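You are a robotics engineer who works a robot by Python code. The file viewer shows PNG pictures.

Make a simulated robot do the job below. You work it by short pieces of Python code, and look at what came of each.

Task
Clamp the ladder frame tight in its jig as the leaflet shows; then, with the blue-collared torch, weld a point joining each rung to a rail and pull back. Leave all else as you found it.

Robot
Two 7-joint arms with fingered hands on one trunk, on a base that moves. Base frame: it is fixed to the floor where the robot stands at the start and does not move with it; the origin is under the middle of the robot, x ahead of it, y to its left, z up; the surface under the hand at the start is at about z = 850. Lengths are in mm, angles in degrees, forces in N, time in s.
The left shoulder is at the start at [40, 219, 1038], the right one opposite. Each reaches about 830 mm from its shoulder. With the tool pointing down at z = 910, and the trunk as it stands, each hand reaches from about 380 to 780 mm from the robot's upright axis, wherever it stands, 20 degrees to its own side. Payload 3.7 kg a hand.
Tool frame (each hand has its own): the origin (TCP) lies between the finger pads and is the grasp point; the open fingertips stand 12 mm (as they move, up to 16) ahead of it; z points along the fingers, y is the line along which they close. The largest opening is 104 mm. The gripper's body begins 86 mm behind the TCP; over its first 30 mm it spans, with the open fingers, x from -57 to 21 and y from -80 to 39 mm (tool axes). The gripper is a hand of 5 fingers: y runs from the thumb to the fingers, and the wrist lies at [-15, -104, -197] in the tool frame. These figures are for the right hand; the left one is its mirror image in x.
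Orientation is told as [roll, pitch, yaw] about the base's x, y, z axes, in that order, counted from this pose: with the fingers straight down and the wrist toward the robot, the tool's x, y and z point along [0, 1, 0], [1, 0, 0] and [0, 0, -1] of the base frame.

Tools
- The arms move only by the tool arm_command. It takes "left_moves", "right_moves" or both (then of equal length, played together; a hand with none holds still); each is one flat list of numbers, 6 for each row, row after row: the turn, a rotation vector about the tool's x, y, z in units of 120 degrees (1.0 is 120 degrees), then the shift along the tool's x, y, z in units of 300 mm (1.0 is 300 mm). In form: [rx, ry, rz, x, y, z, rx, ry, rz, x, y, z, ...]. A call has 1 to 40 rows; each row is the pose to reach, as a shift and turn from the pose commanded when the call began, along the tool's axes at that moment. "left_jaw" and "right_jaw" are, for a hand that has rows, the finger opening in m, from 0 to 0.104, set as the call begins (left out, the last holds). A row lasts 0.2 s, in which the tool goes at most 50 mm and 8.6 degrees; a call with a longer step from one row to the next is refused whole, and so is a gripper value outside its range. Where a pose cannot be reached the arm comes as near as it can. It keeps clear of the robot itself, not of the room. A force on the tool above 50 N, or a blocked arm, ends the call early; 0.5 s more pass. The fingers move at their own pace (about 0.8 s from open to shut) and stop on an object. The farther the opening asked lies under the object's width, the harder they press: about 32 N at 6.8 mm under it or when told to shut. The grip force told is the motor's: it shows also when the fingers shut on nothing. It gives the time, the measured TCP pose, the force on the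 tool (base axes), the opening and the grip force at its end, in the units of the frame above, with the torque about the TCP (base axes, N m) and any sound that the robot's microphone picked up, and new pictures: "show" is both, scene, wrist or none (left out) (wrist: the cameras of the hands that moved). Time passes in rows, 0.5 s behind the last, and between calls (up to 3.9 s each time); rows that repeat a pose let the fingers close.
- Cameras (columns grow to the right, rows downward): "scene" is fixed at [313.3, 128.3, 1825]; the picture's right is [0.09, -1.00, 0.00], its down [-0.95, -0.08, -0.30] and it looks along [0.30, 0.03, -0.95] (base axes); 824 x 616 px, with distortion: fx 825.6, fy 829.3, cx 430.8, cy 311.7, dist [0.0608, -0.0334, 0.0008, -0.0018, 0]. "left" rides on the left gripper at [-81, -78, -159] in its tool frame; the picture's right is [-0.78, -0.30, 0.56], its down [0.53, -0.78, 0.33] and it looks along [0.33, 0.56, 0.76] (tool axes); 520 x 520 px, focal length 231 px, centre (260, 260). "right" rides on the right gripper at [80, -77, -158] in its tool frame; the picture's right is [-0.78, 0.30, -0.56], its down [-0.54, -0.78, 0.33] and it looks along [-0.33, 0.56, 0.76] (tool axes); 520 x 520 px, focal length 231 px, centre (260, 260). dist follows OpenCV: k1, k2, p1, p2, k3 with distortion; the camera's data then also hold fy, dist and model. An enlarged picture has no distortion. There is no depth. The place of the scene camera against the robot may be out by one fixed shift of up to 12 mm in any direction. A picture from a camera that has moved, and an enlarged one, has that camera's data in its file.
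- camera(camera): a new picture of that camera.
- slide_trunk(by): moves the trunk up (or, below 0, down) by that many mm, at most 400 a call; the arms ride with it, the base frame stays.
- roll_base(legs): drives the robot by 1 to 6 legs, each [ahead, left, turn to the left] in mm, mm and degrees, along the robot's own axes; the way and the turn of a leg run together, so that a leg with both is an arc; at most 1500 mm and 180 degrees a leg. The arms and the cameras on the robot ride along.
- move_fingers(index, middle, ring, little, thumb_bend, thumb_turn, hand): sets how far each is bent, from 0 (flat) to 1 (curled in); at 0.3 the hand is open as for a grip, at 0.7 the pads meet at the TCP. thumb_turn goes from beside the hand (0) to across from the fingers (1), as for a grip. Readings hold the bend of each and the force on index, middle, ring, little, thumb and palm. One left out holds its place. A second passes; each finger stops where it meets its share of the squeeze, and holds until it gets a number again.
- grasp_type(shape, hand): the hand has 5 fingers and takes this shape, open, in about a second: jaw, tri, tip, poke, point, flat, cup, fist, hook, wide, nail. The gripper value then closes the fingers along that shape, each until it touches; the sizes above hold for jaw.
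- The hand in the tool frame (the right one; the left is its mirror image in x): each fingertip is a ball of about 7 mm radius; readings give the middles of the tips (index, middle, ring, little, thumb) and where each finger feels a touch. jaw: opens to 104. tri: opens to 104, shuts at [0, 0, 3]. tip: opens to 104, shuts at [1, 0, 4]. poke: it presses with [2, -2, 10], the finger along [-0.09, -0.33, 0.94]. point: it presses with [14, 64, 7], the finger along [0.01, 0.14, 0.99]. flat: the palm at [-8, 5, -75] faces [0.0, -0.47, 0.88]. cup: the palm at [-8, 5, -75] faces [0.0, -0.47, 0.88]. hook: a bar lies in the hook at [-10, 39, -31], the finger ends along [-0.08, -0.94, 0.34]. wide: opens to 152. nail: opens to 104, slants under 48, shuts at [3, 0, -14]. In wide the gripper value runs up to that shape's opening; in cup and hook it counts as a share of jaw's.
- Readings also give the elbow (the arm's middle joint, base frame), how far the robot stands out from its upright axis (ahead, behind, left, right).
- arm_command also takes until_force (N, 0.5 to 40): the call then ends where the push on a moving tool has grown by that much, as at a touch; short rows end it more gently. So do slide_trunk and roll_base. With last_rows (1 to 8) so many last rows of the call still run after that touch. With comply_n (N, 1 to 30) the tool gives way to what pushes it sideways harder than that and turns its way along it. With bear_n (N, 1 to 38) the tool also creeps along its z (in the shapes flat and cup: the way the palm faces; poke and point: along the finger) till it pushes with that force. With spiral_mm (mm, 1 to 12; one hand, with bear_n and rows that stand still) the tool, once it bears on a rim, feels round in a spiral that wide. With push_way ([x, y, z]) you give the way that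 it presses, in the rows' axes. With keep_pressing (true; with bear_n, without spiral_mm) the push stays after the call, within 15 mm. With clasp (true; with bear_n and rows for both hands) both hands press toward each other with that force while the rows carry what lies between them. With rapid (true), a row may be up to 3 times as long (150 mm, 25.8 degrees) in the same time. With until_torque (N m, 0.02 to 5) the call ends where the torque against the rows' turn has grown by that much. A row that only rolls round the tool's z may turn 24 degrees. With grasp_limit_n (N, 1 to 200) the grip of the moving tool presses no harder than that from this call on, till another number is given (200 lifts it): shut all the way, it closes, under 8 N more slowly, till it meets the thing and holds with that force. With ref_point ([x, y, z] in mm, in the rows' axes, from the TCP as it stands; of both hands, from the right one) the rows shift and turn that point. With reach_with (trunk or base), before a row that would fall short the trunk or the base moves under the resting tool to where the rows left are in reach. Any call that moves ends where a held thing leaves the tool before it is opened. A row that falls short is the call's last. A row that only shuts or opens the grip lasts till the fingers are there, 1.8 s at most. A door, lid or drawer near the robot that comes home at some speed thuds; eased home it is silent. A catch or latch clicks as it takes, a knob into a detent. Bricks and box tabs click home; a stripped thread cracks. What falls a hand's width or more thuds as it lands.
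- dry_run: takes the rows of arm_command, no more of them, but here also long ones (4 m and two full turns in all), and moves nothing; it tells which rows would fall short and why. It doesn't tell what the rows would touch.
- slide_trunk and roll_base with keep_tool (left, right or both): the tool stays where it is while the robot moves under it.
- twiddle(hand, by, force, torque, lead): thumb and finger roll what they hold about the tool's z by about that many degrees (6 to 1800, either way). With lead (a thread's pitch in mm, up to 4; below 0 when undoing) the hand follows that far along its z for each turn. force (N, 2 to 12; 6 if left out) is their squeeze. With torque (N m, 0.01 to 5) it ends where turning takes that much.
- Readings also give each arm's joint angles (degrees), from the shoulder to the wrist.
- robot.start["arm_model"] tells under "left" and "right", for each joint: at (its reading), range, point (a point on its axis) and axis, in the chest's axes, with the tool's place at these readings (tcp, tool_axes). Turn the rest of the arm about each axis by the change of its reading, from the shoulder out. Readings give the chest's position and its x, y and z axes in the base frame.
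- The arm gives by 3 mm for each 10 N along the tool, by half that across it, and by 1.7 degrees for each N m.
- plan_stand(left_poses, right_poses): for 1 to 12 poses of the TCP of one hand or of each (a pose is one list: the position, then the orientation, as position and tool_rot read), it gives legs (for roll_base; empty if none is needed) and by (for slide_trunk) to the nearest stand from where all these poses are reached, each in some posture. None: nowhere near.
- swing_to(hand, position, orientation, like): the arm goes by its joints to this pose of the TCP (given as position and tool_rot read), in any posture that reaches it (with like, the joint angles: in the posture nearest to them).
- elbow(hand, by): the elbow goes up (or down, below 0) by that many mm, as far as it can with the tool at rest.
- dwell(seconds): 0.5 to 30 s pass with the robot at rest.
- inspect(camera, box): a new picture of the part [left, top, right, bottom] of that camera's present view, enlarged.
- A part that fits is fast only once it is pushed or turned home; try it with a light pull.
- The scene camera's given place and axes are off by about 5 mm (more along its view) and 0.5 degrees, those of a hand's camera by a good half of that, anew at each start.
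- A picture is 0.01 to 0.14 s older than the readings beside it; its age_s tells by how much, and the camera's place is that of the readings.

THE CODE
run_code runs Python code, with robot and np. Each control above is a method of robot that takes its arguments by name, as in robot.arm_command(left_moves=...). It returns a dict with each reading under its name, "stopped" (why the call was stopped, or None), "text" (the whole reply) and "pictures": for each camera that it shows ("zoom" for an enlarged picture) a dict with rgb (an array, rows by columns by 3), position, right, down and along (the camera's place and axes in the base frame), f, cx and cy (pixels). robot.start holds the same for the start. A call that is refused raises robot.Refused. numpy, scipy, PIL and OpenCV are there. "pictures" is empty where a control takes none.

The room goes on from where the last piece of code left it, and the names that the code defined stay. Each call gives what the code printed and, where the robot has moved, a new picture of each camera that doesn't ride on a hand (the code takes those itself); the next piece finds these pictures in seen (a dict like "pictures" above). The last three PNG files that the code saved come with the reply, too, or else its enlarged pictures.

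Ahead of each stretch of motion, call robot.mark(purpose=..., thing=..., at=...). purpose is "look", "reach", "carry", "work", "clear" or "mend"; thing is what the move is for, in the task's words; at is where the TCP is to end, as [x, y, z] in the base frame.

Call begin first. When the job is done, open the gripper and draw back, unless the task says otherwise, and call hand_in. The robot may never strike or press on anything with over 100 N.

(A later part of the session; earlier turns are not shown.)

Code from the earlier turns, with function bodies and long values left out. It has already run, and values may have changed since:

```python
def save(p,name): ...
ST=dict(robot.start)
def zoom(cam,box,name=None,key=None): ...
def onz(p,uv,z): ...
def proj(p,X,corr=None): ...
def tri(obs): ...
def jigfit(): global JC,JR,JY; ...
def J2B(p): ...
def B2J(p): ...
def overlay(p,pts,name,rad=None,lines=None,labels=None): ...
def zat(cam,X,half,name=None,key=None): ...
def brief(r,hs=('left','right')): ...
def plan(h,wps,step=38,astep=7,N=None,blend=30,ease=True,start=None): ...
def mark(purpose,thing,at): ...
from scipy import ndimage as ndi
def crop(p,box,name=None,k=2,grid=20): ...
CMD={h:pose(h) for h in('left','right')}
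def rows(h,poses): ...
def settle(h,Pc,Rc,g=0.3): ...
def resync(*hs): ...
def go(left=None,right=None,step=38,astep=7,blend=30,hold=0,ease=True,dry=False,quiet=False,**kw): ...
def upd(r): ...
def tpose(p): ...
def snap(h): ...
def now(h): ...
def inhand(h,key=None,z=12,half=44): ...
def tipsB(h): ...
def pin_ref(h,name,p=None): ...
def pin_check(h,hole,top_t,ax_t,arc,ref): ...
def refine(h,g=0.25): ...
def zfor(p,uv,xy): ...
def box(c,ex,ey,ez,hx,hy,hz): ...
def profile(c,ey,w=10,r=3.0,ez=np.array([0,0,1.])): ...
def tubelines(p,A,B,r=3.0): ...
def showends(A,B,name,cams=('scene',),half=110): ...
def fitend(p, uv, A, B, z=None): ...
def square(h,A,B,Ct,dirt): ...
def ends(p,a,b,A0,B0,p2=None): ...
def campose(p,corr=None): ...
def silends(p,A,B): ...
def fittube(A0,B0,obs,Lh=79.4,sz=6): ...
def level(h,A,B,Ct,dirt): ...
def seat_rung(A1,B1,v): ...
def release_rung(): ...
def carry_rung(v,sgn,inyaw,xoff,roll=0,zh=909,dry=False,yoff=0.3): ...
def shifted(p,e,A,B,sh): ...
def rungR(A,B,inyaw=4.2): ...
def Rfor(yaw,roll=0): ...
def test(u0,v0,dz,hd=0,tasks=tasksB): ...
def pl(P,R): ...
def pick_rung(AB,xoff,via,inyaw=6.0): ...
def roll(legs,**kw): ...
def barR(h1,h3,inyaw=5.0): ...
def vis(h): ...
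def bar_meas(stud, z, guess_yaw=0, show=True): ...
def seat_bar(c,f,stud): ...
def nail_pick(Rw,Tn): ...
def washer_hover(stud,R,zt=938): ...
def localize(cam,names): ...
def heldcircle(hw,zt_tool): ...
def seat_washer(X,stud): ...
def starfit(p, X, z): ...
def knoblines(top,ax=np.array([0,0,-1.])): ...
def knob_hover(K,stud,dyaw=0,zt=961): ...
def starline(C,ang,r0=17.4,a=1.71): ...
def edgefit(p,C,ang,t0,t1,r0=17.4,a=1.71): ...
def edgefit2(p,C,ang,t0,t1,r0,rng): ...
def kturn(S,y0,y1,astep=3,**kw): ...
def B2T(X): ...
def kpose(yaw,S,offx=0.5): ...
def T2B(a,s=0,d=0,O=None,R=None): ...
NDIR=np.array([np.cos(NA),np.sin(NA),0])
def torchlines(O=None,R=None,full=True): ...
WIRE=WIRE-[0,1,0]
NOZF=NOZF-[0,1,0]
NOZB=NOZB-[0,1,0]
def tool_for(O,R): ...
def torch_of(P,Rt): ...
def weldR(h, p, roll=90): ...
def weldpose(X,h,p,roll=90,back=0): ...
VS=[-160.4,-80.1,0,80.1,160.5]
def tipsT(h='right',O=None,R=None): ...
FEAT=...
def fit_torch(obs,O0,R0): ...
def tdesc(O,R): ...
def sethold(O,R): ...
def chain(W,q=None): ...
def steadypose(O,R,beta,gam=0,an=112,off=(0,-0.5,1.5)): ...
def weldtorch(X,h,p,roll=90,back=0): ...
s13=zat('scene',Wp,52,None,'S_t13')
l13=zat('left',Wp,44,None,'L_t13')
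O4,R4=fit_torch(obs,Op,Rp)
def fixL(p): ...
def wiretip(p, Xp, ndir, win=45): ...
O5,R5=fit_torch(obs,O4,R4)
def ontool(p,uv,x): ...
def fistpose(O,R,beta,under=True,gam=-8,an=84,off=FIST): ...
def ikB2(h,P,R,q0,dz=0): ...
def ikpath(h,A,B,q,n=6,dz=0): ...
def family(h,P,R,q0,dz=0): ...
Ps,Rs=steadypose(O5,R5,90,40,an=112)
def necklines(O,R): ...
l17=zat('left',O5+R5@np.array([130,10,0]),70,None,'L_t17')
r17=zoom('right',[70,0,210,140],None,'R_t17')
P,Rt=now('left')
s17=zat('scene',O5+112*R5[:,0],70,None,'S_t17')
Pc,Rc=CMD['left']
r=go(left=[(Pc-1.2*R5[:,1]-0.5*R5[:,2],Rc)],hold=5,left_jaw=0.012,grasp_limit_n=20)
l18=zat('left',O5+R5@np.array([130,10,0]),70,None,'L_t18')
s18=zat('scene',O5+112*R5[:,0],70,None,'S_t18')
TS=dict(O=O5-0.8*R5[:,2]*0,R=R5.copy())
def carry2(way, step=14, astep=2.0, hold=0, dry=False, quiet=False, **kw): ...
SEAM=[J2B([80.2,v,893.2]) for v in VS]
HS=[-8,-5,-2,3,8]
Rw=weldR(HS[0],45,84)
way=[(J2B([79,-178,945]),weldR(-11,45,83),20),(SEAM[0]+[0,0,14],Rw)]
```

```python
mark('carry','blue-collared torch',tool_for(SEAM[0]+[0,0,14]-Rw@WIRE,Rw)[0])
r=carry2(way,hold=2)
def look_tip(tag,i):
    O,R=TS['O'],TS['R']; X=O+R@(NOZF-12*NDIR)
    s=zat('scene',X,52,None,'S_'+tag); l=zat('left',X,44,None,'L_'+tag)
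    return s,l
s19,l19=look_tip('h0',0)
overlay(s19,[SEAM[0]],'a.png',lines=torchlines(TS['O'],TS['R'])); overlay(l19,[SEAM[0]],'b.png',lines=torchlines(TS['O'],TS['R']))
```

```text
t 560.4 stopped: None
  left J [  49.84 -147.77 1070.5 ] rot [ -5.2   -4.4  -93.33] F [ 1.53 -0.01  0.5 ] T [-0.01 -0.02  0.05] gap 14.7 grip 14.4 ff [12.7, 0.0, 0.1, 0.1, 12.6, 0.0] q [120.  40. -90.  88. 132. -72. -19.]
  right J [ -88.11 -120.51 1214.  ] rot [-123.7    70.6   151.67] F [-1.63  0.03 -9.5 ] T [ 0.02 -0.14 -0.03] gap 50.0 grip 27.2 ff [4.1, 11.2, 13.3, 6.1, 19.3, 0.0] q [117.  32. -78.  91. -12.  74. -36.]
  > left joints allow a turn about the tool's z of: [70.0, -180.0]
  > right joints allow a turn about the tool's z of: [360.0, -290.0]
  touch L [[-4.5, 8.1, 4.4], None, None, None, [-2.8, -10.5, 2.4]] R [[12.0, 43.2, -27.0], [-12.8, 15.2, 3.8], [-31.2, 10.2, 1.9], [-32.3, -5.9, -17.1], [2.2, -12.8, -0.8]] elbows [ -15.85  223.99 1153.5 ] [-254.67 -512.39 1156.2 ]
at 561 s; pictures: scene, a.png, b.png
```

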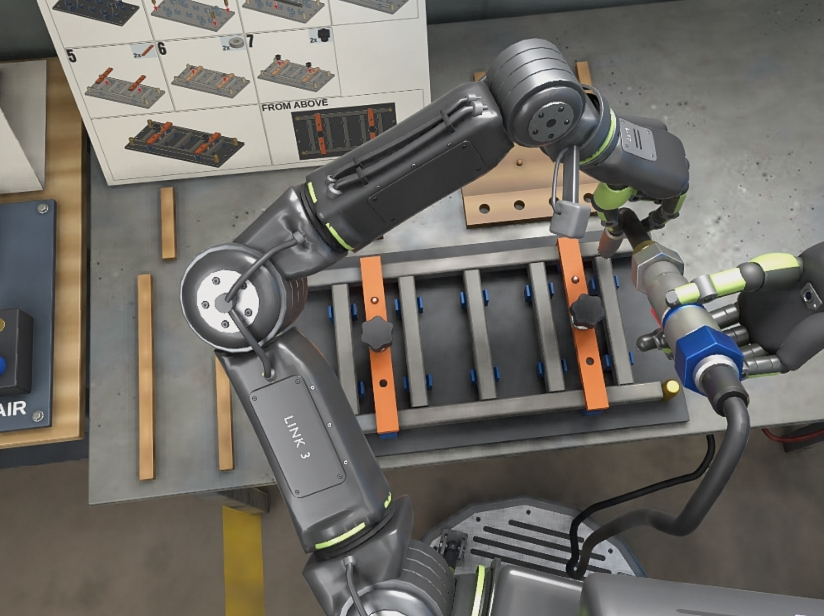

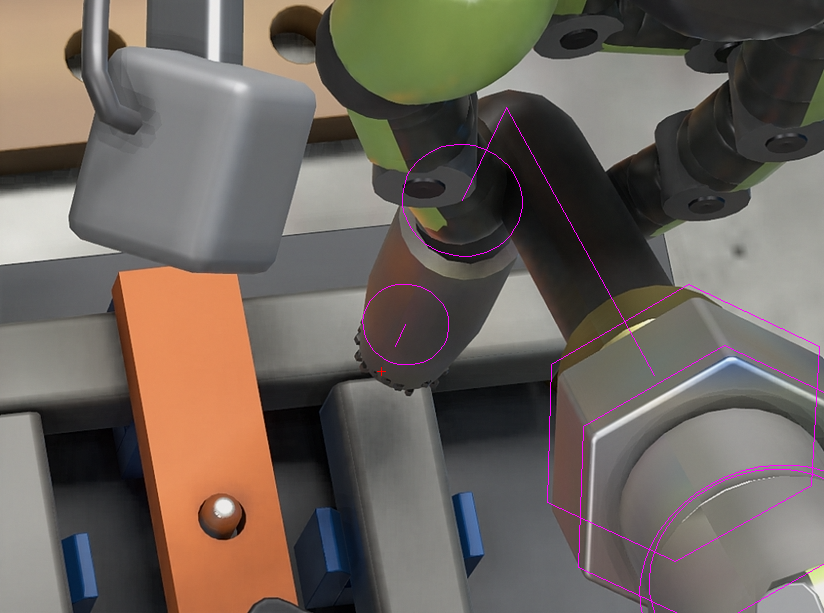

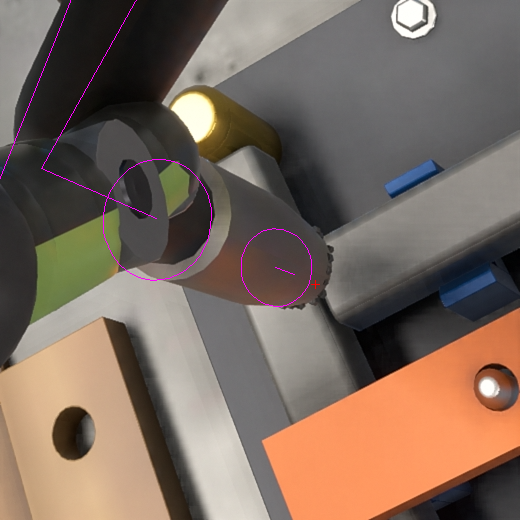

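```python
print(ST['left_fingertips'])
def gradimg(p):
    if '_g' not in p:
        img=ndi.gaussian_filter(p['rgb'].astype(float),(0.9,0.9,0)); p['_g']=[np.gradient(img[...,k]) for k in range(3)]
    return p['_g']
def ridge(p,q,n):
    g=gradimg(p); s=0
    for gy,gx in g: s=s+(ndi.map_coordinates(gx,[q[...,1],q[...,0]],order=1,mode='nearest')*n[...,0]+ndi.map_coordinates(gy,[q[...,1],q[...,0]],order=1,mode='nearest')*n[...,1])**2
    return np.sqrt(s)
NL=np.linalg.norm(NOZF-NOZB); RB,RF=11.6,9.1
def nozpts(p,F,n):
    # outline of the nozzle (front centre F, direction n) as pieces of 3D points
    o,_=campose(p); w=F-0.5*NL*n-o; e1=np.cross(n,w); e1/=np.linalg.norm(e1); e2=np.cross(n,e1)
    if e2@w>0: e2=-e2   # e2: toward the camera
    out=[]; t=np.linspace(3,NL-3,24); rr=np.interp(t,[0,28,NL],[RF,RB,RB])
    for sg in(1,-1): out.append(F-t[:,None]*n+sg*rr[:,None]*e1)
    th=np.radians(np.linspace(-80,80,24)); ring=np.cos(th)[:,None]*e2+np.sin(th)[:,None]*e1
    out.append(F+RF*ring); out.append(F-(NL-0.5)*n+RB*ring); out.append(F-NL*n+9.1*ring)
    return out
def nozscore(p,F,n,cap=6):
    s=0
    for k,L in enumerate(nozpts(p,F,n)):
        q=proj(p,L); t=np.gradient(q,axis=0); t/=np.linalg.norm(t,axis=1)[:,None]; s+=np.sqrt(np.minimum(ridge(p,q,np.c_[-t[:,1],t[:,0]]),cap*3)).mean()*(1,1,1,1,0.6)[k]
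    return s
def fit_nozzle(ps,F0,n0,rng=(6,6,4),free_n=True):
    from scipy.optimize import minimize
    def mk(x):
        n=n0+JR@np.array([x[3],x[4],0])/70; return F0+JR@x[:3],n/np.linalg.norm(n)
    f=lambda x:-sum(nozscore(p,*mk(x)) for p in ps)
    g=sorted((f(np.array([a,b,c,0,0])),a,b,c) for a in np.arange(-rng[0],rng[0]+.1,1) for b in np.arange(-rng[1],rng[1]+.1,1) for c in np.arange(-rng[2],rng[2]+.1,2))[:4]; res=[]
    for _,a,b,c in g:
        x0=np.array([a,b,c,0,0.]); m=minimize(f,x0,method='Nelder-Mead',options=dict(initial_simplex=x0+np.r_[np.zeros((1,5)),np.diag([.6,.6,1.5,.6,.6])],xatol=.03,fatol=1e-3)); res.append((m.fun,m.x))
    res.sort(key=lambda t:t[0]); print('  fits',[(round(a,2),np.round(b,1).tolist()) for a,b in res[:3]]); return mk(res[0][1])
def shownoz(p,F,n,name,pts=()): return overlay(p,list(pts)+[F+14.4*n],name,lines=nozpts(p,F,n))
# test on the earlier pair, where the wire itself was seen
F,n=fit_nozzle([s13,l13],O4+R4@NOZF,R4@NDIR,(2,2,2)); print('old nozf',B2J(F),'tip',B2J(F+14.4*n),'wire px',proj(l13,F+14.4*n),'seen (228.8,210.5)')
F,n=fit_nozzle([s19,l19],TS['O']+TS['R']@NOZF,TS['R']@NDIR); print('nozf',B2J(F),'tip',B2J(F+14.4*n),JR.T@n)
shownoz(s19,F,n,'a.png',[SEAM[0]]); shownoz(l19,F,n,'b.png',[SEAM[0]])
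```

```text
[[-5.1, 12.5, 3.9], [8.8, -2.1, -57.4], [24.7, -5.2, -66.0], [36.5, -6.8, -71.2], [-1.9, -14.6, 3.3]]
  fits [(np.float64(-26.44), [0.4, 0.1, -2.6, -0.5, 0.5]), (np.float64(-26.44), [0.5, 0.0, -2.6, -0.3, 0.3]), (np.float64(-26.33), [0.5, 0.1, -2.6, -0.5, 0.5])]
old nozf [  85.28 -183.74  966.53] tip [  85.59 -184.58  952.16] wire px [234.21 218.35] seen (228.8,210.5)
  fits [(np.float64(-27.44), [-3.8, 1.2, -0.9, -0.8, 0.9]), (np.float64(-26.89), [-4.4, 2.0, 1.6, -0.7, 0.9]), (np.float64(-26.09), [-3.9, 1.6, 1.1, -0.2, 0.8])]
nozf [  75.6  -158.04  920.66] tip [  76.15 -158.98  906.3 ] [ 0.04 -0.06 -1.  ]
at 561 s; pictures: a.png, b.png
```

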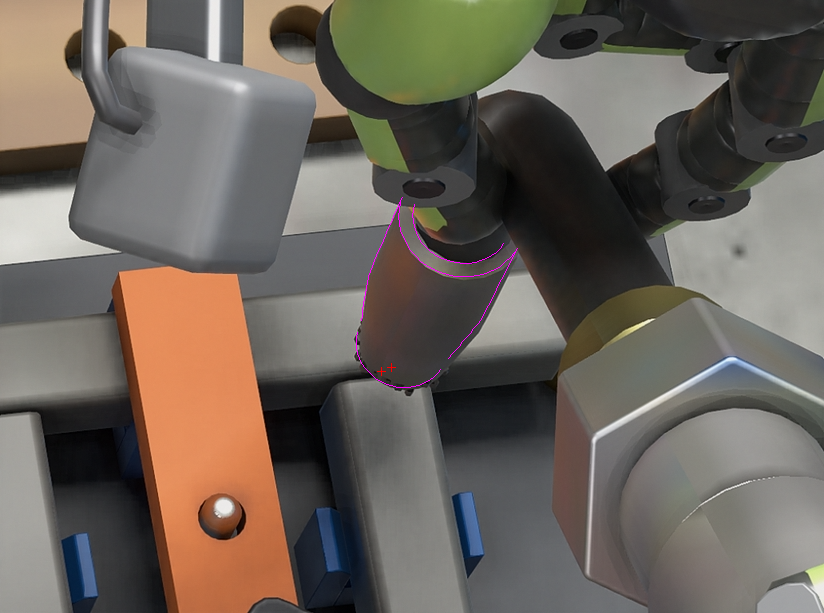

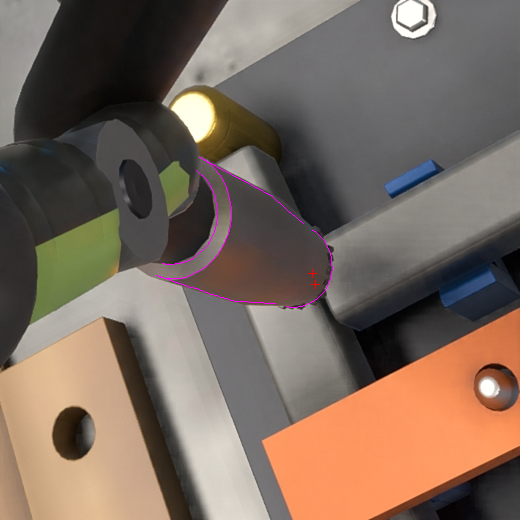

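```python
STICK=10.5; NOZF=NOZF+ (14.4-STICK-1.3)*NDIR; WIRE=NOZF+STICK*NDIR; NL=72.4
def shownoz(p,F,n,name,pts=()): return overlay(p,list(pts)+[F+STICK*n],name,lines=nozpts(p,F,n))
def set_tip(F,n):
    # move the torch model (about the right grip) so that its tip is where it was seen
    X=F+STICK*n; O,R=TS['O'],TS['R']; print('  tip seen',B2J(X),'minus model',JR.T@(X-O-R@WIRE)); TS['O']=X-R@WIRE; return X
X=set_tip(F,n); R=TS['R']
mark('work','rung',CMD['right'][0]+SEAM[0]-X)
r=carry2([(SEAM[0]+[0,0,7],R,3),(SEAM[0]+[0,0,0.8],R)],step=4,hold=1,until_force=4)
s20,l20=look_tip('w0',0); F,n=fit_nozzle([s20,l20],TS['O']+TS['R']@NOZF,n,(3,3,2)); X=set_tip(F,n); print(ST['left_fingertips'])
shownoz(s20,F,n,'a.png',[SEAM[0]]); shownoz(l20,F,n,'b.png',[SEAM[0]])
```

```text
tip seen [  76.   -158.72  910.19] minus model [-4.04  1.57  1.71]
t 562.9 stopped: None
  left J [  52.63 -148.56 1055.4 ] rot [ -5.2   -4.3  -93.53] F [3.18 0.05 2.9 ] T [-0.02  0.06 -0.02] gap 14.7 grip 15.2 ff [12.9, 0.0, 0.0, 0.0, 12.7, 0.0] q [118.  40. -90.  89. 131. -71. -20.]
  right J [ -84.18 -122.77 1197.4 ] rot [-123.9    70.7   151.67] F [-2.45  0.   -7.7 ] T [-0.   -0.2   0.01] gap 50.3 grip 27.4 ff [3.7, 10.9, 13.9, 6.9, 19.0, 0.0] q [116.  32. -80.  92. -12.  73. -38.]
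  > left joints allow a turn about the tool's z of: [70.0, -180.0]
  > right joints allow a turn about the tool's z of: [360.0, -280.0]
  touch L [[-2.0, 9.1, 4.2], None, None, None, [-1.3, -9.9, 3.0]] R [[11.0, 42.9, -26.4], [-12.5, 15.1, 4.2], [-30.0, 9.8, 1.6], [-32.1, -6.1, -16.9], [0.8, -12.1, -1.3]] elbows [ -11.23  226.09 1147.8 ] [-255.32 -519.41 1150.4 ]
  fits [(np.float64(-29.96), [-1.8, 2.7, 17.1, 1.1, -0.9]), (np.float64(-27.79), [0.8, 0.4, 8.2, 1.2, -0.6]), (np.float64(-24.89), [2.8, -1.5, 4.0, 0.7, -1.3])]
  tip seen [  78.42 -157.7   911.05] minus model [-1.78  2.7  17.05]
[[-1.9, 13.0, 3.7], [8.8, -2.1, -57.4], [24.7, -5.2, -66.0], [36.5, -6.8, -71.2], [-1.0, -15.3, 2.8]]
at 563 s; pictures: scene, a.png, b.png
```

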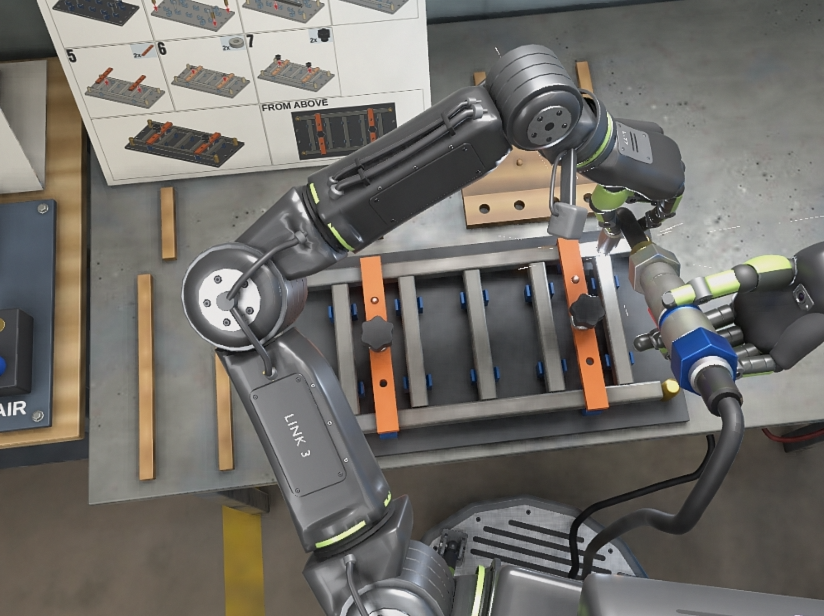

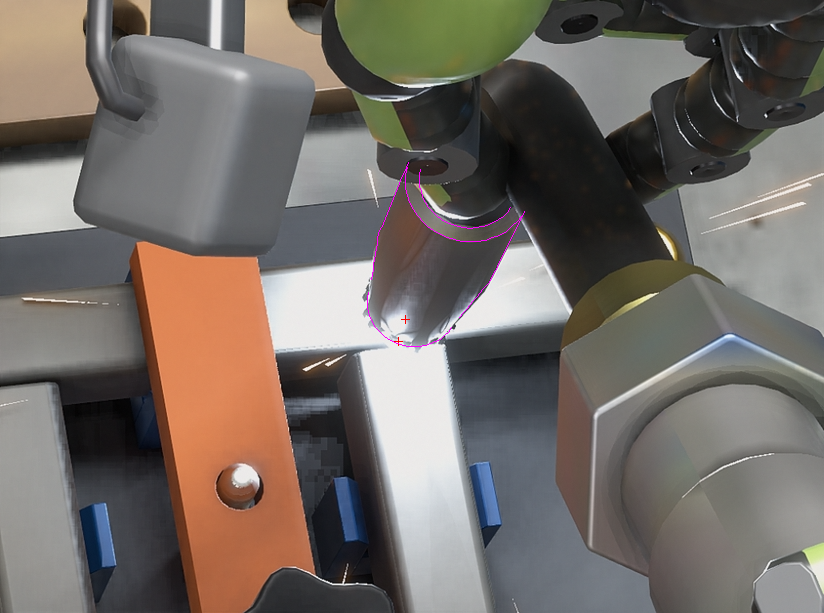

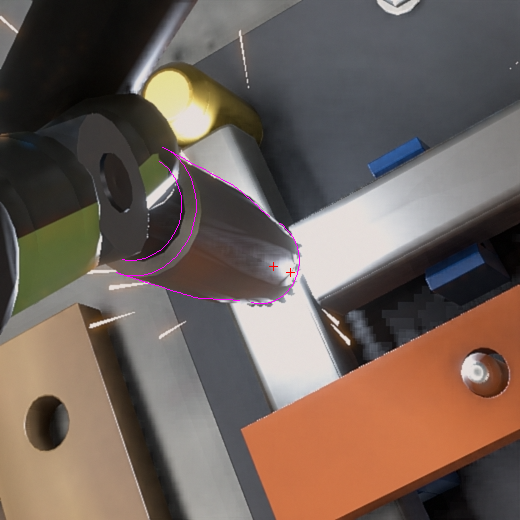

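```python
R=TS['R']; TS['O']=SEAM[0]+[0,0,0.8]-R@WIRE
mark('clear','rung',CMD['right'][0]+[0,0,30])
r=carry2([(SEAM[0]+[0,0,32],R)],step=14,hold=1); print(r['text'][-400:])
s21=zat('scene',SEAM[0],52,'a.png','S_p0'); l21=zat('left',SEAM[0],44,'b.png','L_p0'); r21=zoom('right',[190,190,310,310],'c.png','R_p0')
```

```text
t 565.0 stopped: None
  left J [  52.23 -148.06 1086.1 ] rot [ -5.3   -4.3  -93.53] F [ 0.36 -1.2   0.5 ] T [ 0.06 -0.01 -0.04] gap 14.5 grip 11.2 ff [9.0, 0.0, 0.0, 0.0, 8.9, 0.0] q [121.  38. -90.  84. 133. -74. -20.]
  right J [ -83.26 -122.24 1227.8 ] rot [-123.8    70.6   151.87] F [ -0.48   0.61 -10.5 ] T [-0.   -0.16  0.09] gap 50.2 grip 27.6 ff [3.7, 11.0, 13.7, 7.2, 21.0, 0.0] q [118.  30. -79.  87. -11.  76. -36.]
  > left joints allow a turn about the tool's z of: [60.0, -170.0]
  > right joints allow a turn about the tool's z of: [360.0, -290.0]
  touch L [[-0.8, 7.9, 4.4], None, None, None, [-1.1, -10.1, 2.8]] R [[10.7, 43.3, -26.8], [-13.2, 14.4, 3.4], [-30.8, 10.2, 2.0], [-32.0, -5.9, -16.5], [0.8, -11.8, -0.5]] elbows [ -14.09  217.29 1157.6 ] [-251.78 -504.93 1162.2 ]
 -459.7, 1162.2]
left joints allow a turn about the tool's z of: [60.0, -170.0]
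right joints allow a turn about the tool's z of: [360.0, -290.0]
trunk travel left (down, up): [-262.0, 210.0]
robot x, y, heading: [201.0, -67.5, -8.2]
stands out: [525.0, 414.0, 467.0, 432.0]
chest position: [204.9, -62.6, 1024.1]
chest axes: [[0.9899, -0.1415, -0.0024], [0.1415, 0.9899, -0.0004], [0.0024, 0.0, 1.0]]
at 565 s; pictures: scene, a.png, b.png, c.png
```

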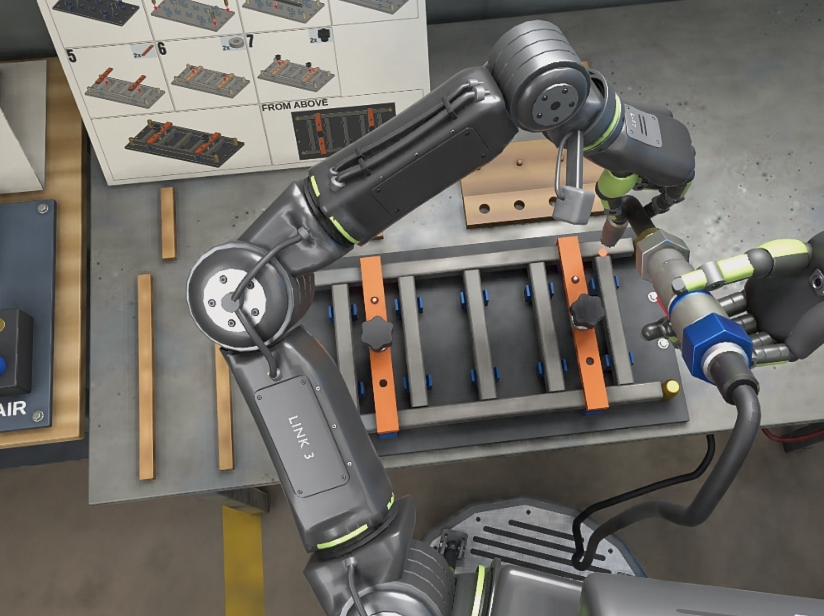

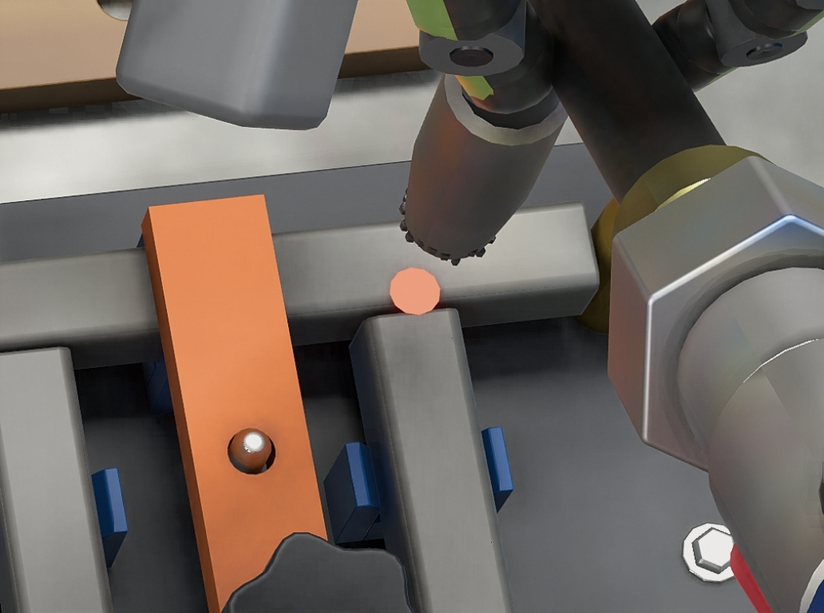

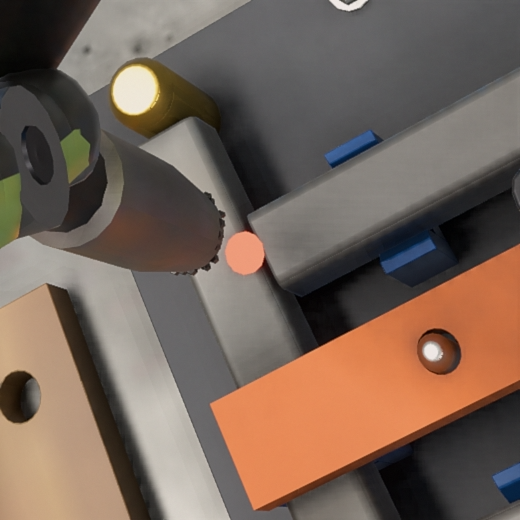

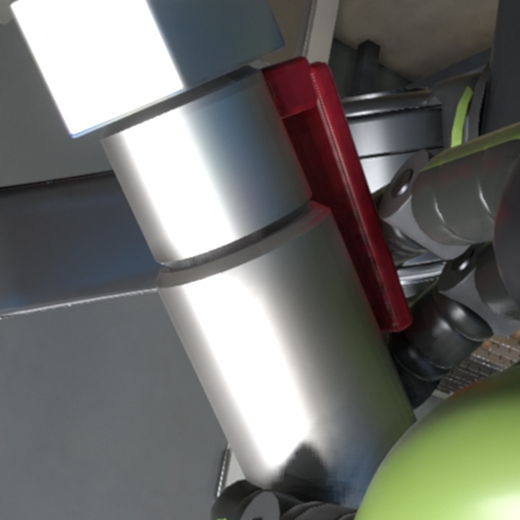

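```python
def blob(p,X,win=60):
    u,v=proj(p,X); rgb=p['rgb'].astype(float); m=(rgb[...,0]>200)&(rgb[...,2]>85)&(rgb[...,0]-rgb[...,2]>60); yy,xx=np.indices(m.shape); m&=np.hypot(xx-u,yy-v)<win
    lab,k=ndi.label(m); i=1+np.argmax([(lab==j).sum() for j in range(1,k+1)]); m=lab==i; c=np.array([xx[m].mean(),yy[m].mean()]); ev=np.sqrt(np.linalg.eigvalsh(np.cov(xx[m],yy[m])))*2
    o,R=campose(p); return c,ev*((X-o)@R[:,2])/p['f']
c1,r1=blob(s21,SEAM[0],45); c2,r2=blob(l21,SEAM[0],35); Xb,e=tri([(s21,c1),(l21,c2)]); print(B2J(Xb),e,r1,r2,B2J(onz(s21,c1,893.2)),B2J(onz(l21,c2,893.2)))
print('rung end',B2J(onz(s21,(445,309.5),893.2)),B2J(onz(s21,(380,315.5),893.2)))
F,n=fit_nozzle([s21,l21],TS['O']+TS['R']@NOZF,TS['R']@NDIR,(4,3,2)); print(B2J(F+STICK*n),JR.T@n,B2J(TS['O']+TS['R']@WIRE)); print(ST['left_fingertips'],ST['right_bend'],ST['right_fingertips'])
s22=zat('scene',SEAM[0],52,None,'S_p0b'); crop(s22,[330,200,510,360],'a.png',4); crop(l21,[170,170,330,330],'b.png',4)
shownoz(l21,F,n,'c.png',[SEAM[0]])
```

```text
[  81.84 -160.89  898.67] [0.65, 0.65] [4.7  5.15] [4.83 5.4 ] [  83.64 -161.74  893.2 ] [  83.43 -163.18  893.2 ]
rung end [  78.85 -167.26  893.2 ] [  79.04 -153.72  893.2 ]
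  fits [(np.float64(-29.17), [-1.2, 3.2, 12.9, -0.6, 0.5]), (np.float64(-29.13), [-1.0, 3.0, 12.3, -0.5, 0.6]), (np.float64(-27.77), [-0.8, 3.2, 13.1, -0.1, 0.7])]
[  78.94 -157.16  938.05] [ 0.04 -0.07 -1.  ] [  80.2 -160.4  925.2]
[[-0.5, 12.7, 5.1], [8.8, -2.1, -57.4], [24.7, -5.2, -66.0], [36.5, -6.8, -71.2], [-0.4, -16.4, 3.5]] [0.35, 0.59, 0.63, 0.77, 0.66, 1.0] [[6.2, 51.6, 4.3], [-12.2, 19.6, 5.8], [-33.0, 13.6, 2.2], [-36.8, -4.1, -22.6], [3.3, -13.6, 3.4]]
at 565 s; pictures: a.png, b.png, c.png
```

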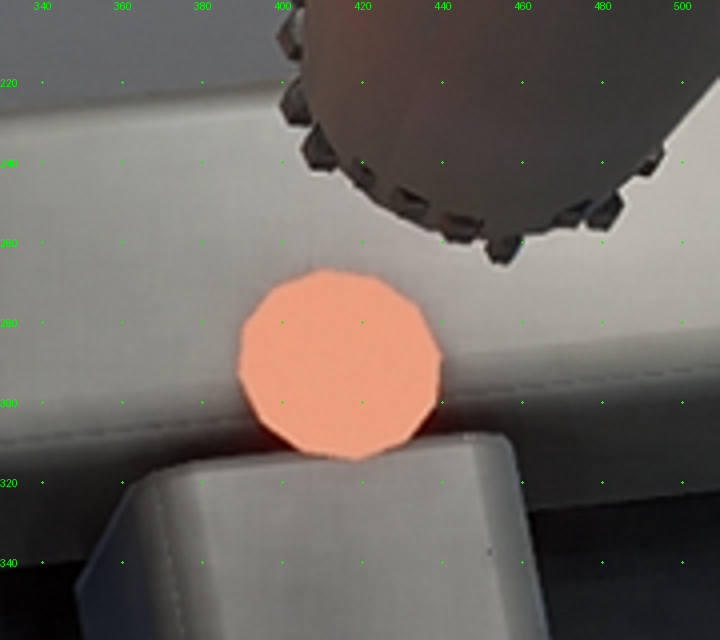

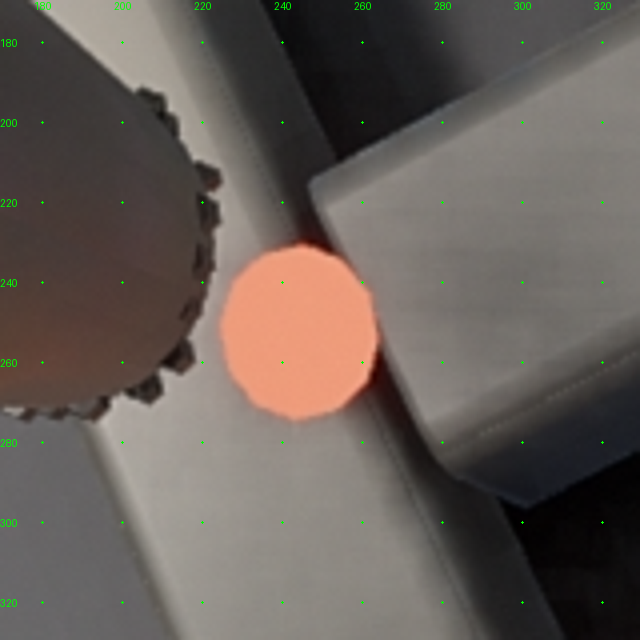

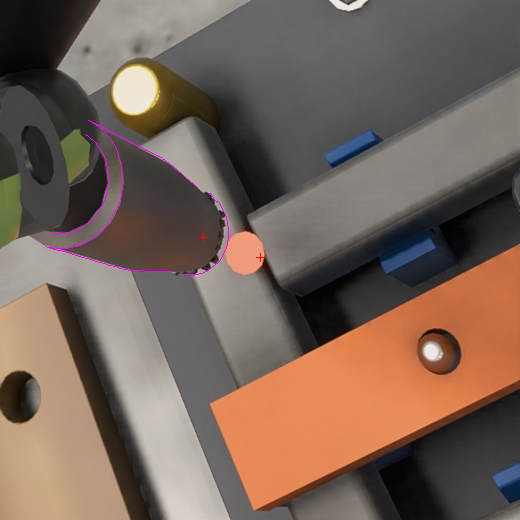

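```python
def fit_xy(ps,F0,n0,rng=5,wz=None):
    from scipy.optimize import minimize
    def mk(x):
        n=n0+JR@np.array([x[2],x[3],0])/70; return F0+JR@np.array([x[0],x[1],0]),n/np.linalg.norm(n)
    f=lambda x:-sum(nozscore(p,*mk(x)) for p in ps)+0.02*(x[2]**2+x[3]**2)
    g=sorted((f(np.array([a,b,0,0])),a,b) for a in np.arange(-rng,rng+.1,.7) for b in np.arange(-rng,rng+.1,.7))[:3]; res=[]
    for _,a,b in g:
        x0=np.array([a,b,0,0.]); m=minimize(f,x0,method='Nelder-Mead',options=dict(initial_simplex=x0+np.r_[np.zeros((1,4)),np.diag([.5,.5,.6,.6])],xatol=.03,fatol=1e-3)); res.append((m.fun,m.x))
    res.sort(key=lambda t:t[0]); F,n=mk(res[0][1]); print('  ',ps[0]['cam'],'score',round(-res[0][0],1),'tip',B2J(F+STICK*n),'dir',np.round(JR.T@n,2)); return F,n
TS['O']=TS['O']+[0,0,-1.0]   # the touch came a little before the model's height
F0,n0=TS['O']+TS['R']@NOZF,TS['R']@NDIR
fit_xy([s21],F0,n0); fit_xy([l21],F0,n0)
r=upd(robot.move_fingers(hand='right',index=0.22)); brief(r); print(ST['right_bend'],ST['right_touch'],ST['right_fingertips'])
s23,l23=look_tip('r0',0); fit_xy([s23],F0,n0); F,n=fit_xy([l23],F0,n0)
r23=zoom('right',[190,190,310,310],'c.png','R_r0'); shownoz(s23,F,n,'a.png',[SEAM[0]])
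```

```text
scene score 14.9 tip [  83.91 -160.4   924.19] dir [ 0.04 -0.07 -1.  ]
   left score 14.3 tip [  83.92 -161.82  924.19] dir [ 0.04 -0.06 -1.  ]
t 566.6 stopped: None
  left J [  51.79 -148.18 1085.8 ] rot [ -5.3   -4.3  -93.43] F [-1.52 -0.91 -1.5 ] T [ 0.04 -0.01  0.  ] gap 13.1 grip 0.0 ff [1.2, 0.0, 0.0, 0.1, 0.0, 0.1] q [121.  38. -90.  84. 133. -74. -20.]
  right J [ -82.53 -123.62 1228.3 ] rot [-124.4    70.9   151.07] F [ 0.3   0.45 -8.9 ] T [ 0.03 -0.48  0.11] gap 68.8 grip 23.7 ff [0.0, 10.8, 13.8, 6.9, 16.2, 0.1] q [118.  30. -79.  87. -11.  76. -36.]
[0.22, 0.6, 0.63, 0.78, 0.65, 1.0] [None, [-13.8, 14.5, 4.0], [-31.0, 11.3, 1.7], [-31.7, -7.6, -19.3], [0.4, -13.0, -1.4]] [[6.5, 68.0, -1.7], [-12.7, 18.1, 5.7], [-33.0, 13.6, 2.2], [-35.5, -6.1, -25.5], [1.9, -13.6, 3.7]]
   scene score 6.2 tip [  81.06 -157.9   924.2 ] dir [ 0.05 -0.08 -1.  ]
   left score 8.1 tip [  75.95 -165.15  924.21] dir [ 0.06 -0.08 -0.99]
at 569 s; pictures: scene, c.png, a.png
```

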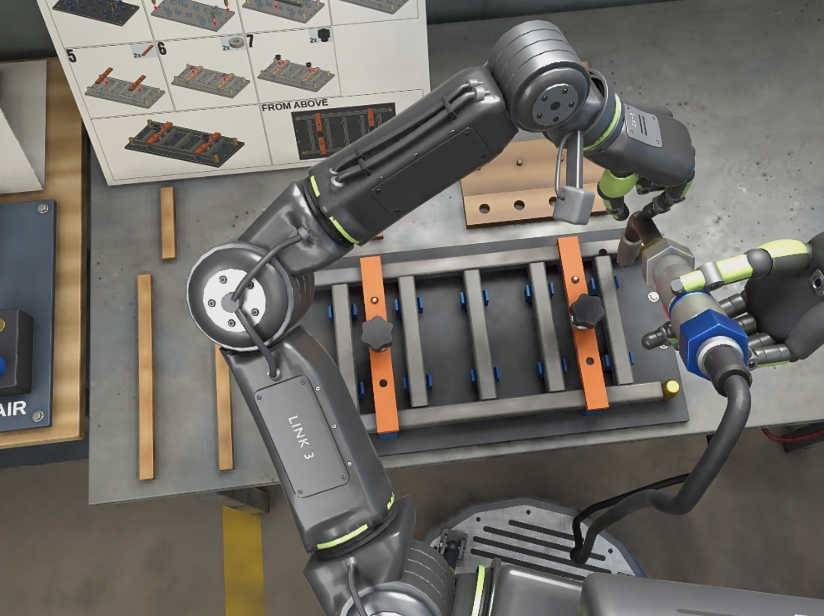

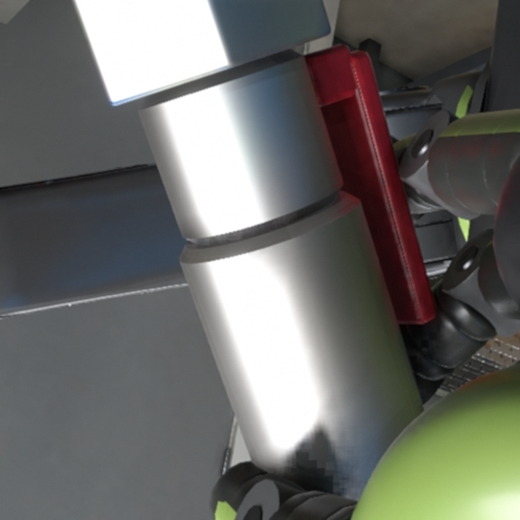

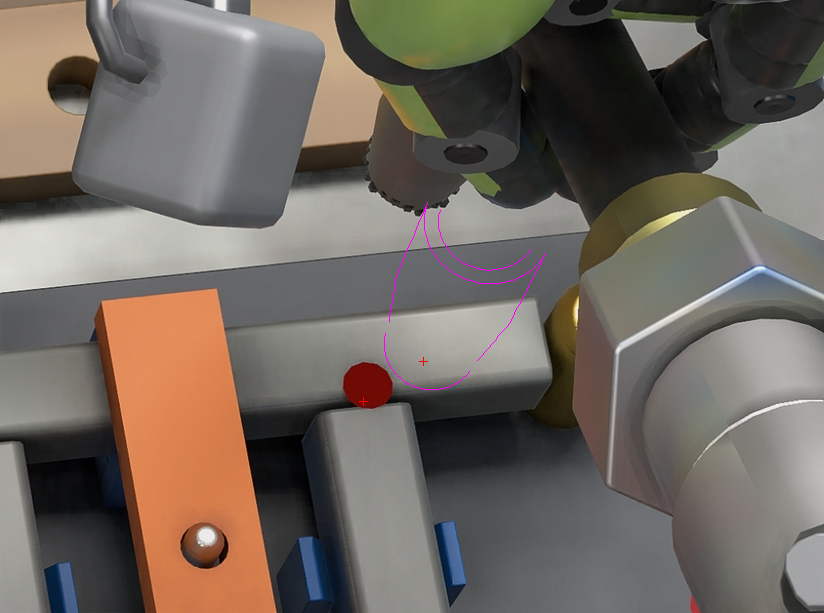

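```python
r=upd(robot.dwell(seconds=0.5)); brief(r); print(ST['right_bend'],ST['right_touch'],ST['right_fingertips'],ST['left_touch'],ST['left_fingertips'])
s24=zoom('scene',[590,180,750,300],'a.png','S_t24'); l24=zat('left',TS['O']+TS['R']@np.array([140,20,0]),90,'b.png','L_t24'); r24=zoom('right',[140,110,320,290],'c.png','R_t24')
```

```text
t 569.9 stopped: None
  left J [  52.23 -148.06 1086.2 ] rot [ -5.3   -4.3  -93.43] F [-0.82 -0.03  0.8 ] T [-0.02 -0.01  0.  ] gap 9.5 grip 0.0 ff [0.3, 0.0, 0.0, 0.0, 0.0, 0.0] q [121.  38. -90.  84. 133. -74. -20.]
  right J [ -83.43 -122.11 1228.4 ] rot [-123.7    70.5   151.67] F [ -0.39   0.08 -11.  ] T [ 0.05 -0.11  0.04] gap 63.8 grip 28.3 ff [0.3, 16.1, 12.4, 7.0, 21.6, 0.0] q [118.  30. -79.  87. -11.  76. -36.]
[0.23, 0.59, 0.63, 0.77, 0.62, 1.0] [[12.9, 51.6, -32.7], [-14.0, 15.4, 3.4], [-31.2, 11.2, 1.0], [-32.2, -4.7, -16.5], [2.5, -10.2, -2.9]] [[6.5, 68.0, -1.7], [-14.6, 20.0, 5.5], [-33.0, 13.6, 2.2], [-37.6, -3.0, -23.1], [4.9, -10.3, 1.7]] [[-4.4, 14.1, 10.9], None, None, None, None] [[-0.8, 13.1, 5.4], [8.6, -4.2, -47.9], [25.0, -6.8, -55.6], [35.8, -8.8, -61.1], [-0.2, -13.7, 3.7]]
at 570 s; pictures: scene, a.png, b.png, c.png
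```

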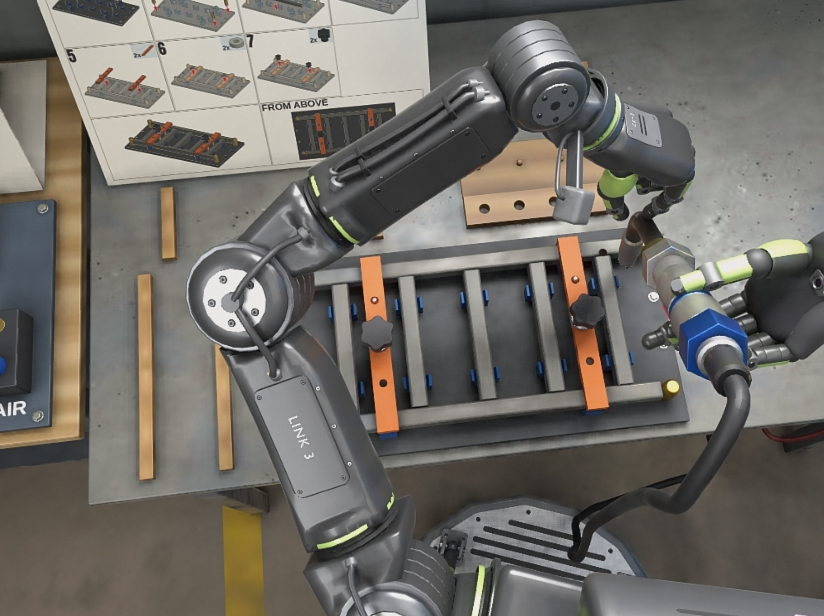

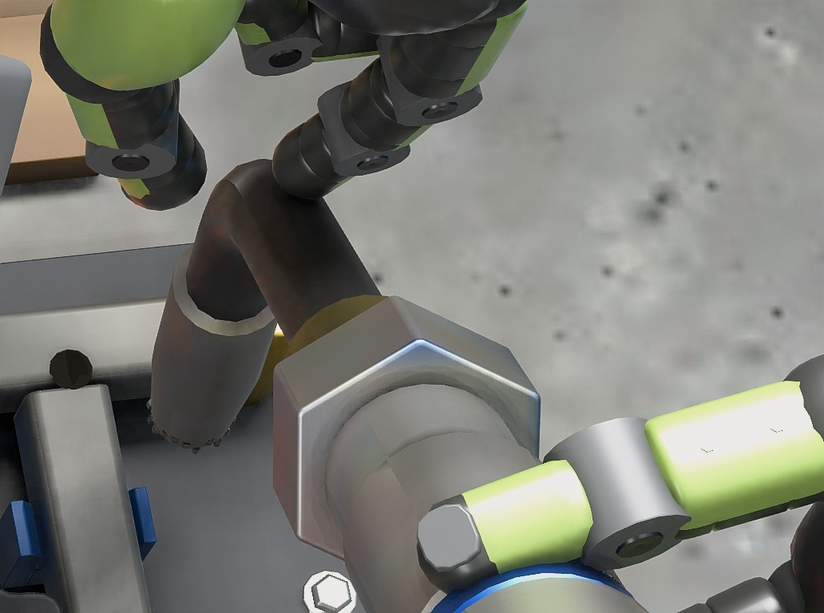

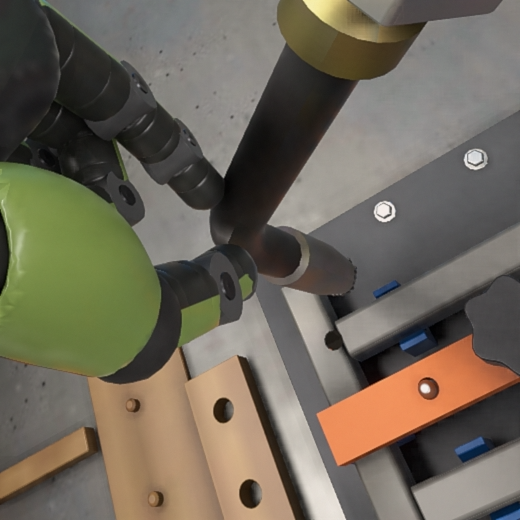

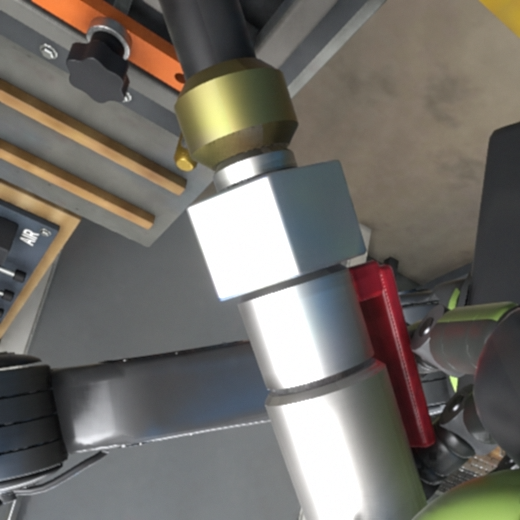

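```python
save(l23,'a.png'); crop(s24,[130,130,580,570],'b.png',2); crop(r24,[140,120,460,470],'c.png',2.5)
```

```text
at 570 s; pictures: a.png, b.png, c.png
```

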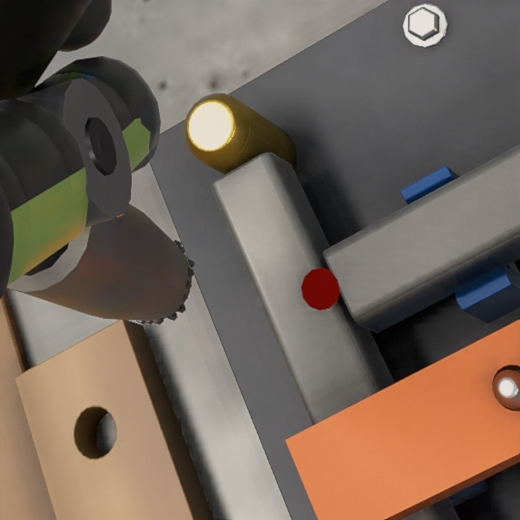

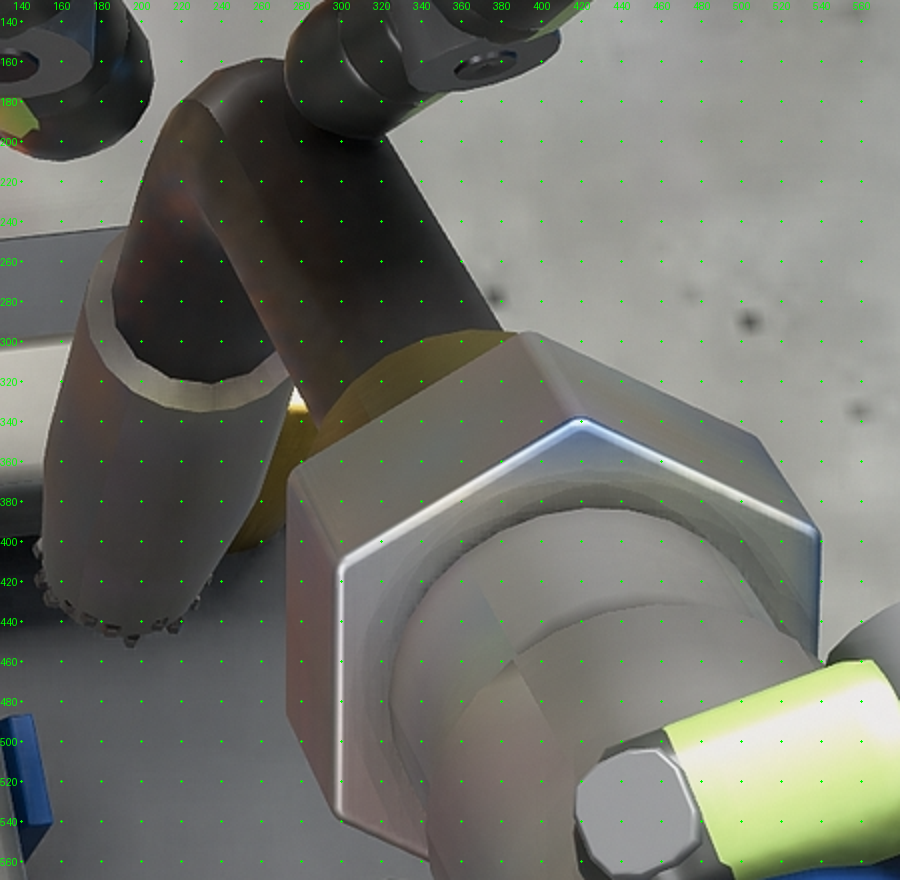

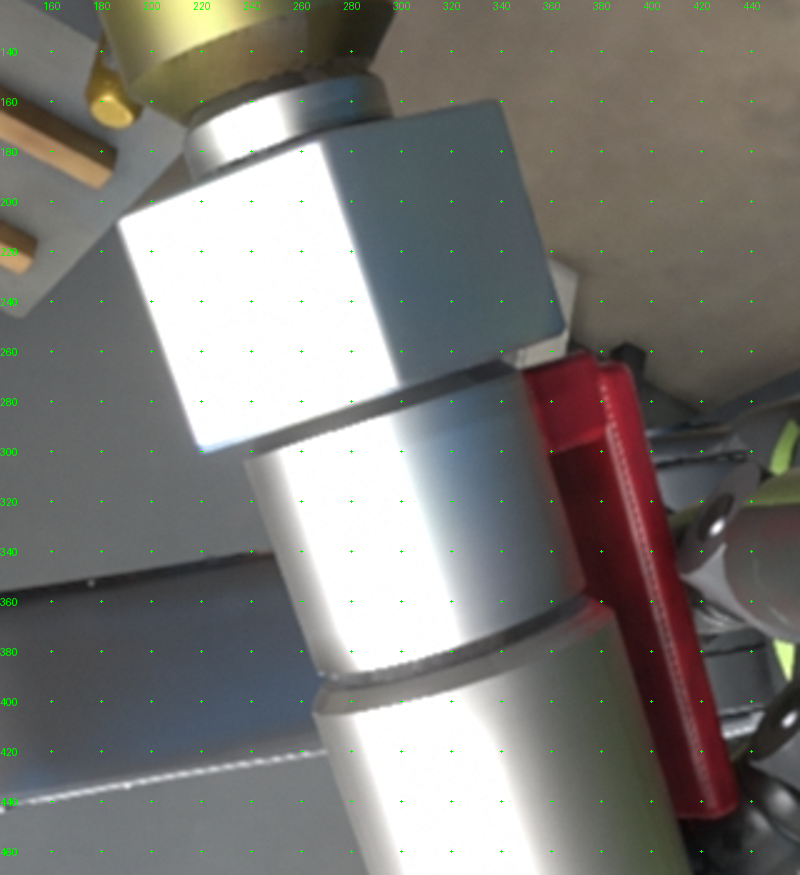

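```python
FEAT.update(wire=WIRE,nozf=NOZF)
obs=[(s24,'hexFLm',(394,295)),(s24,'hexBLm',(420,341)),(s24,'hexFL',(507,347)),(s24,'hexBL',(538,396)),(s24,'hexFLb',(274,367)),(s24,'hexBLb',(300,412)),(s24,'hexFRb',(273,487)),(s24,'hexBRb',(299,536)),
(s24,'nozb',(226,284),.7),(s24,'nozf',(193,409),.7),
(r24,'hexFL',(268,175),.5),(r24,'hexBL',(300,274),.5),(r24,'hexFR',(338,159),.5),(r24,'hexBR',(366,250),.5),(r24,'hexFLm',(187,207),.5),(r24,'hexBLm',(219,300),.5)]
O6,R6=fit_torch(obs,TS['O'],TS['R']); tdesc(O6,R6); print(tipsT('right',O6,R6)); sethold(O6,R6); print('nozzle dir',JR.T@R6@NDIR)
P,Rt=now('right'); print('contacts',np.round([R6.T@(P+Rt@np.array(t)-O6) for t in ST['right_touch']],1)); print('left tips',tipsT('left',O6,R6))
overlay(l24,[],'a.png',lines=necklines(O6,R6)); overlay(r24,[],'b.png',lines=necklines(O6,R6))
sr=zoom('scene',[630,230,824,380],'c.png','S_rhand2')
```

```text
res [0.3 0.5 0.6 0.5 0.1 0.5 0.5 0.5 0.7 0.5 0.1 0.3 0.3 0.1 0.1 0.2]
O [ -31.98 -142.97 1156.3 ] head -12.6 pitch 48.7 s down 40.4 wire [  59.7  -180.59  911.79] nozf [  59.97 -179.32  922.21]
[[ -50.2   44.9   24.4]
 [ -93.3   15.9   14.6]
 [-110.3   20.9    5.7]
 [-114.1   11.9  -23.3]
 [ -91.4  -19.7    7.8]]
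M [[0.8, -0.55, 0.23], [0.5, 0.83, 0.25], [-0.33, -0.09, 0.94]] O [ 66.01  50.16 -36.82] wire in tool [ 216.26  247.73 -126.24]
nozzle dir [-0.03 -0.12 -0.99]
contacts [[ -43.2   30.6   -7.4]
 [ -94.4   11.9   11.6]
 [-109.6   18.     4.4]
 [-112.7    6.9  -16.3]
 [ -91.8  -17.9    3. ]]
left tips [[112.9 -14.5  -3.9]
 [ 81.8 -59.6  11.2]
 [ 88.1 -76.5  13.8]
 [ 91.9 -88.   15.8]
 [110.8 -16.5  22.8]]
at 570 s; pictures: a.png, b.png, c.png
```

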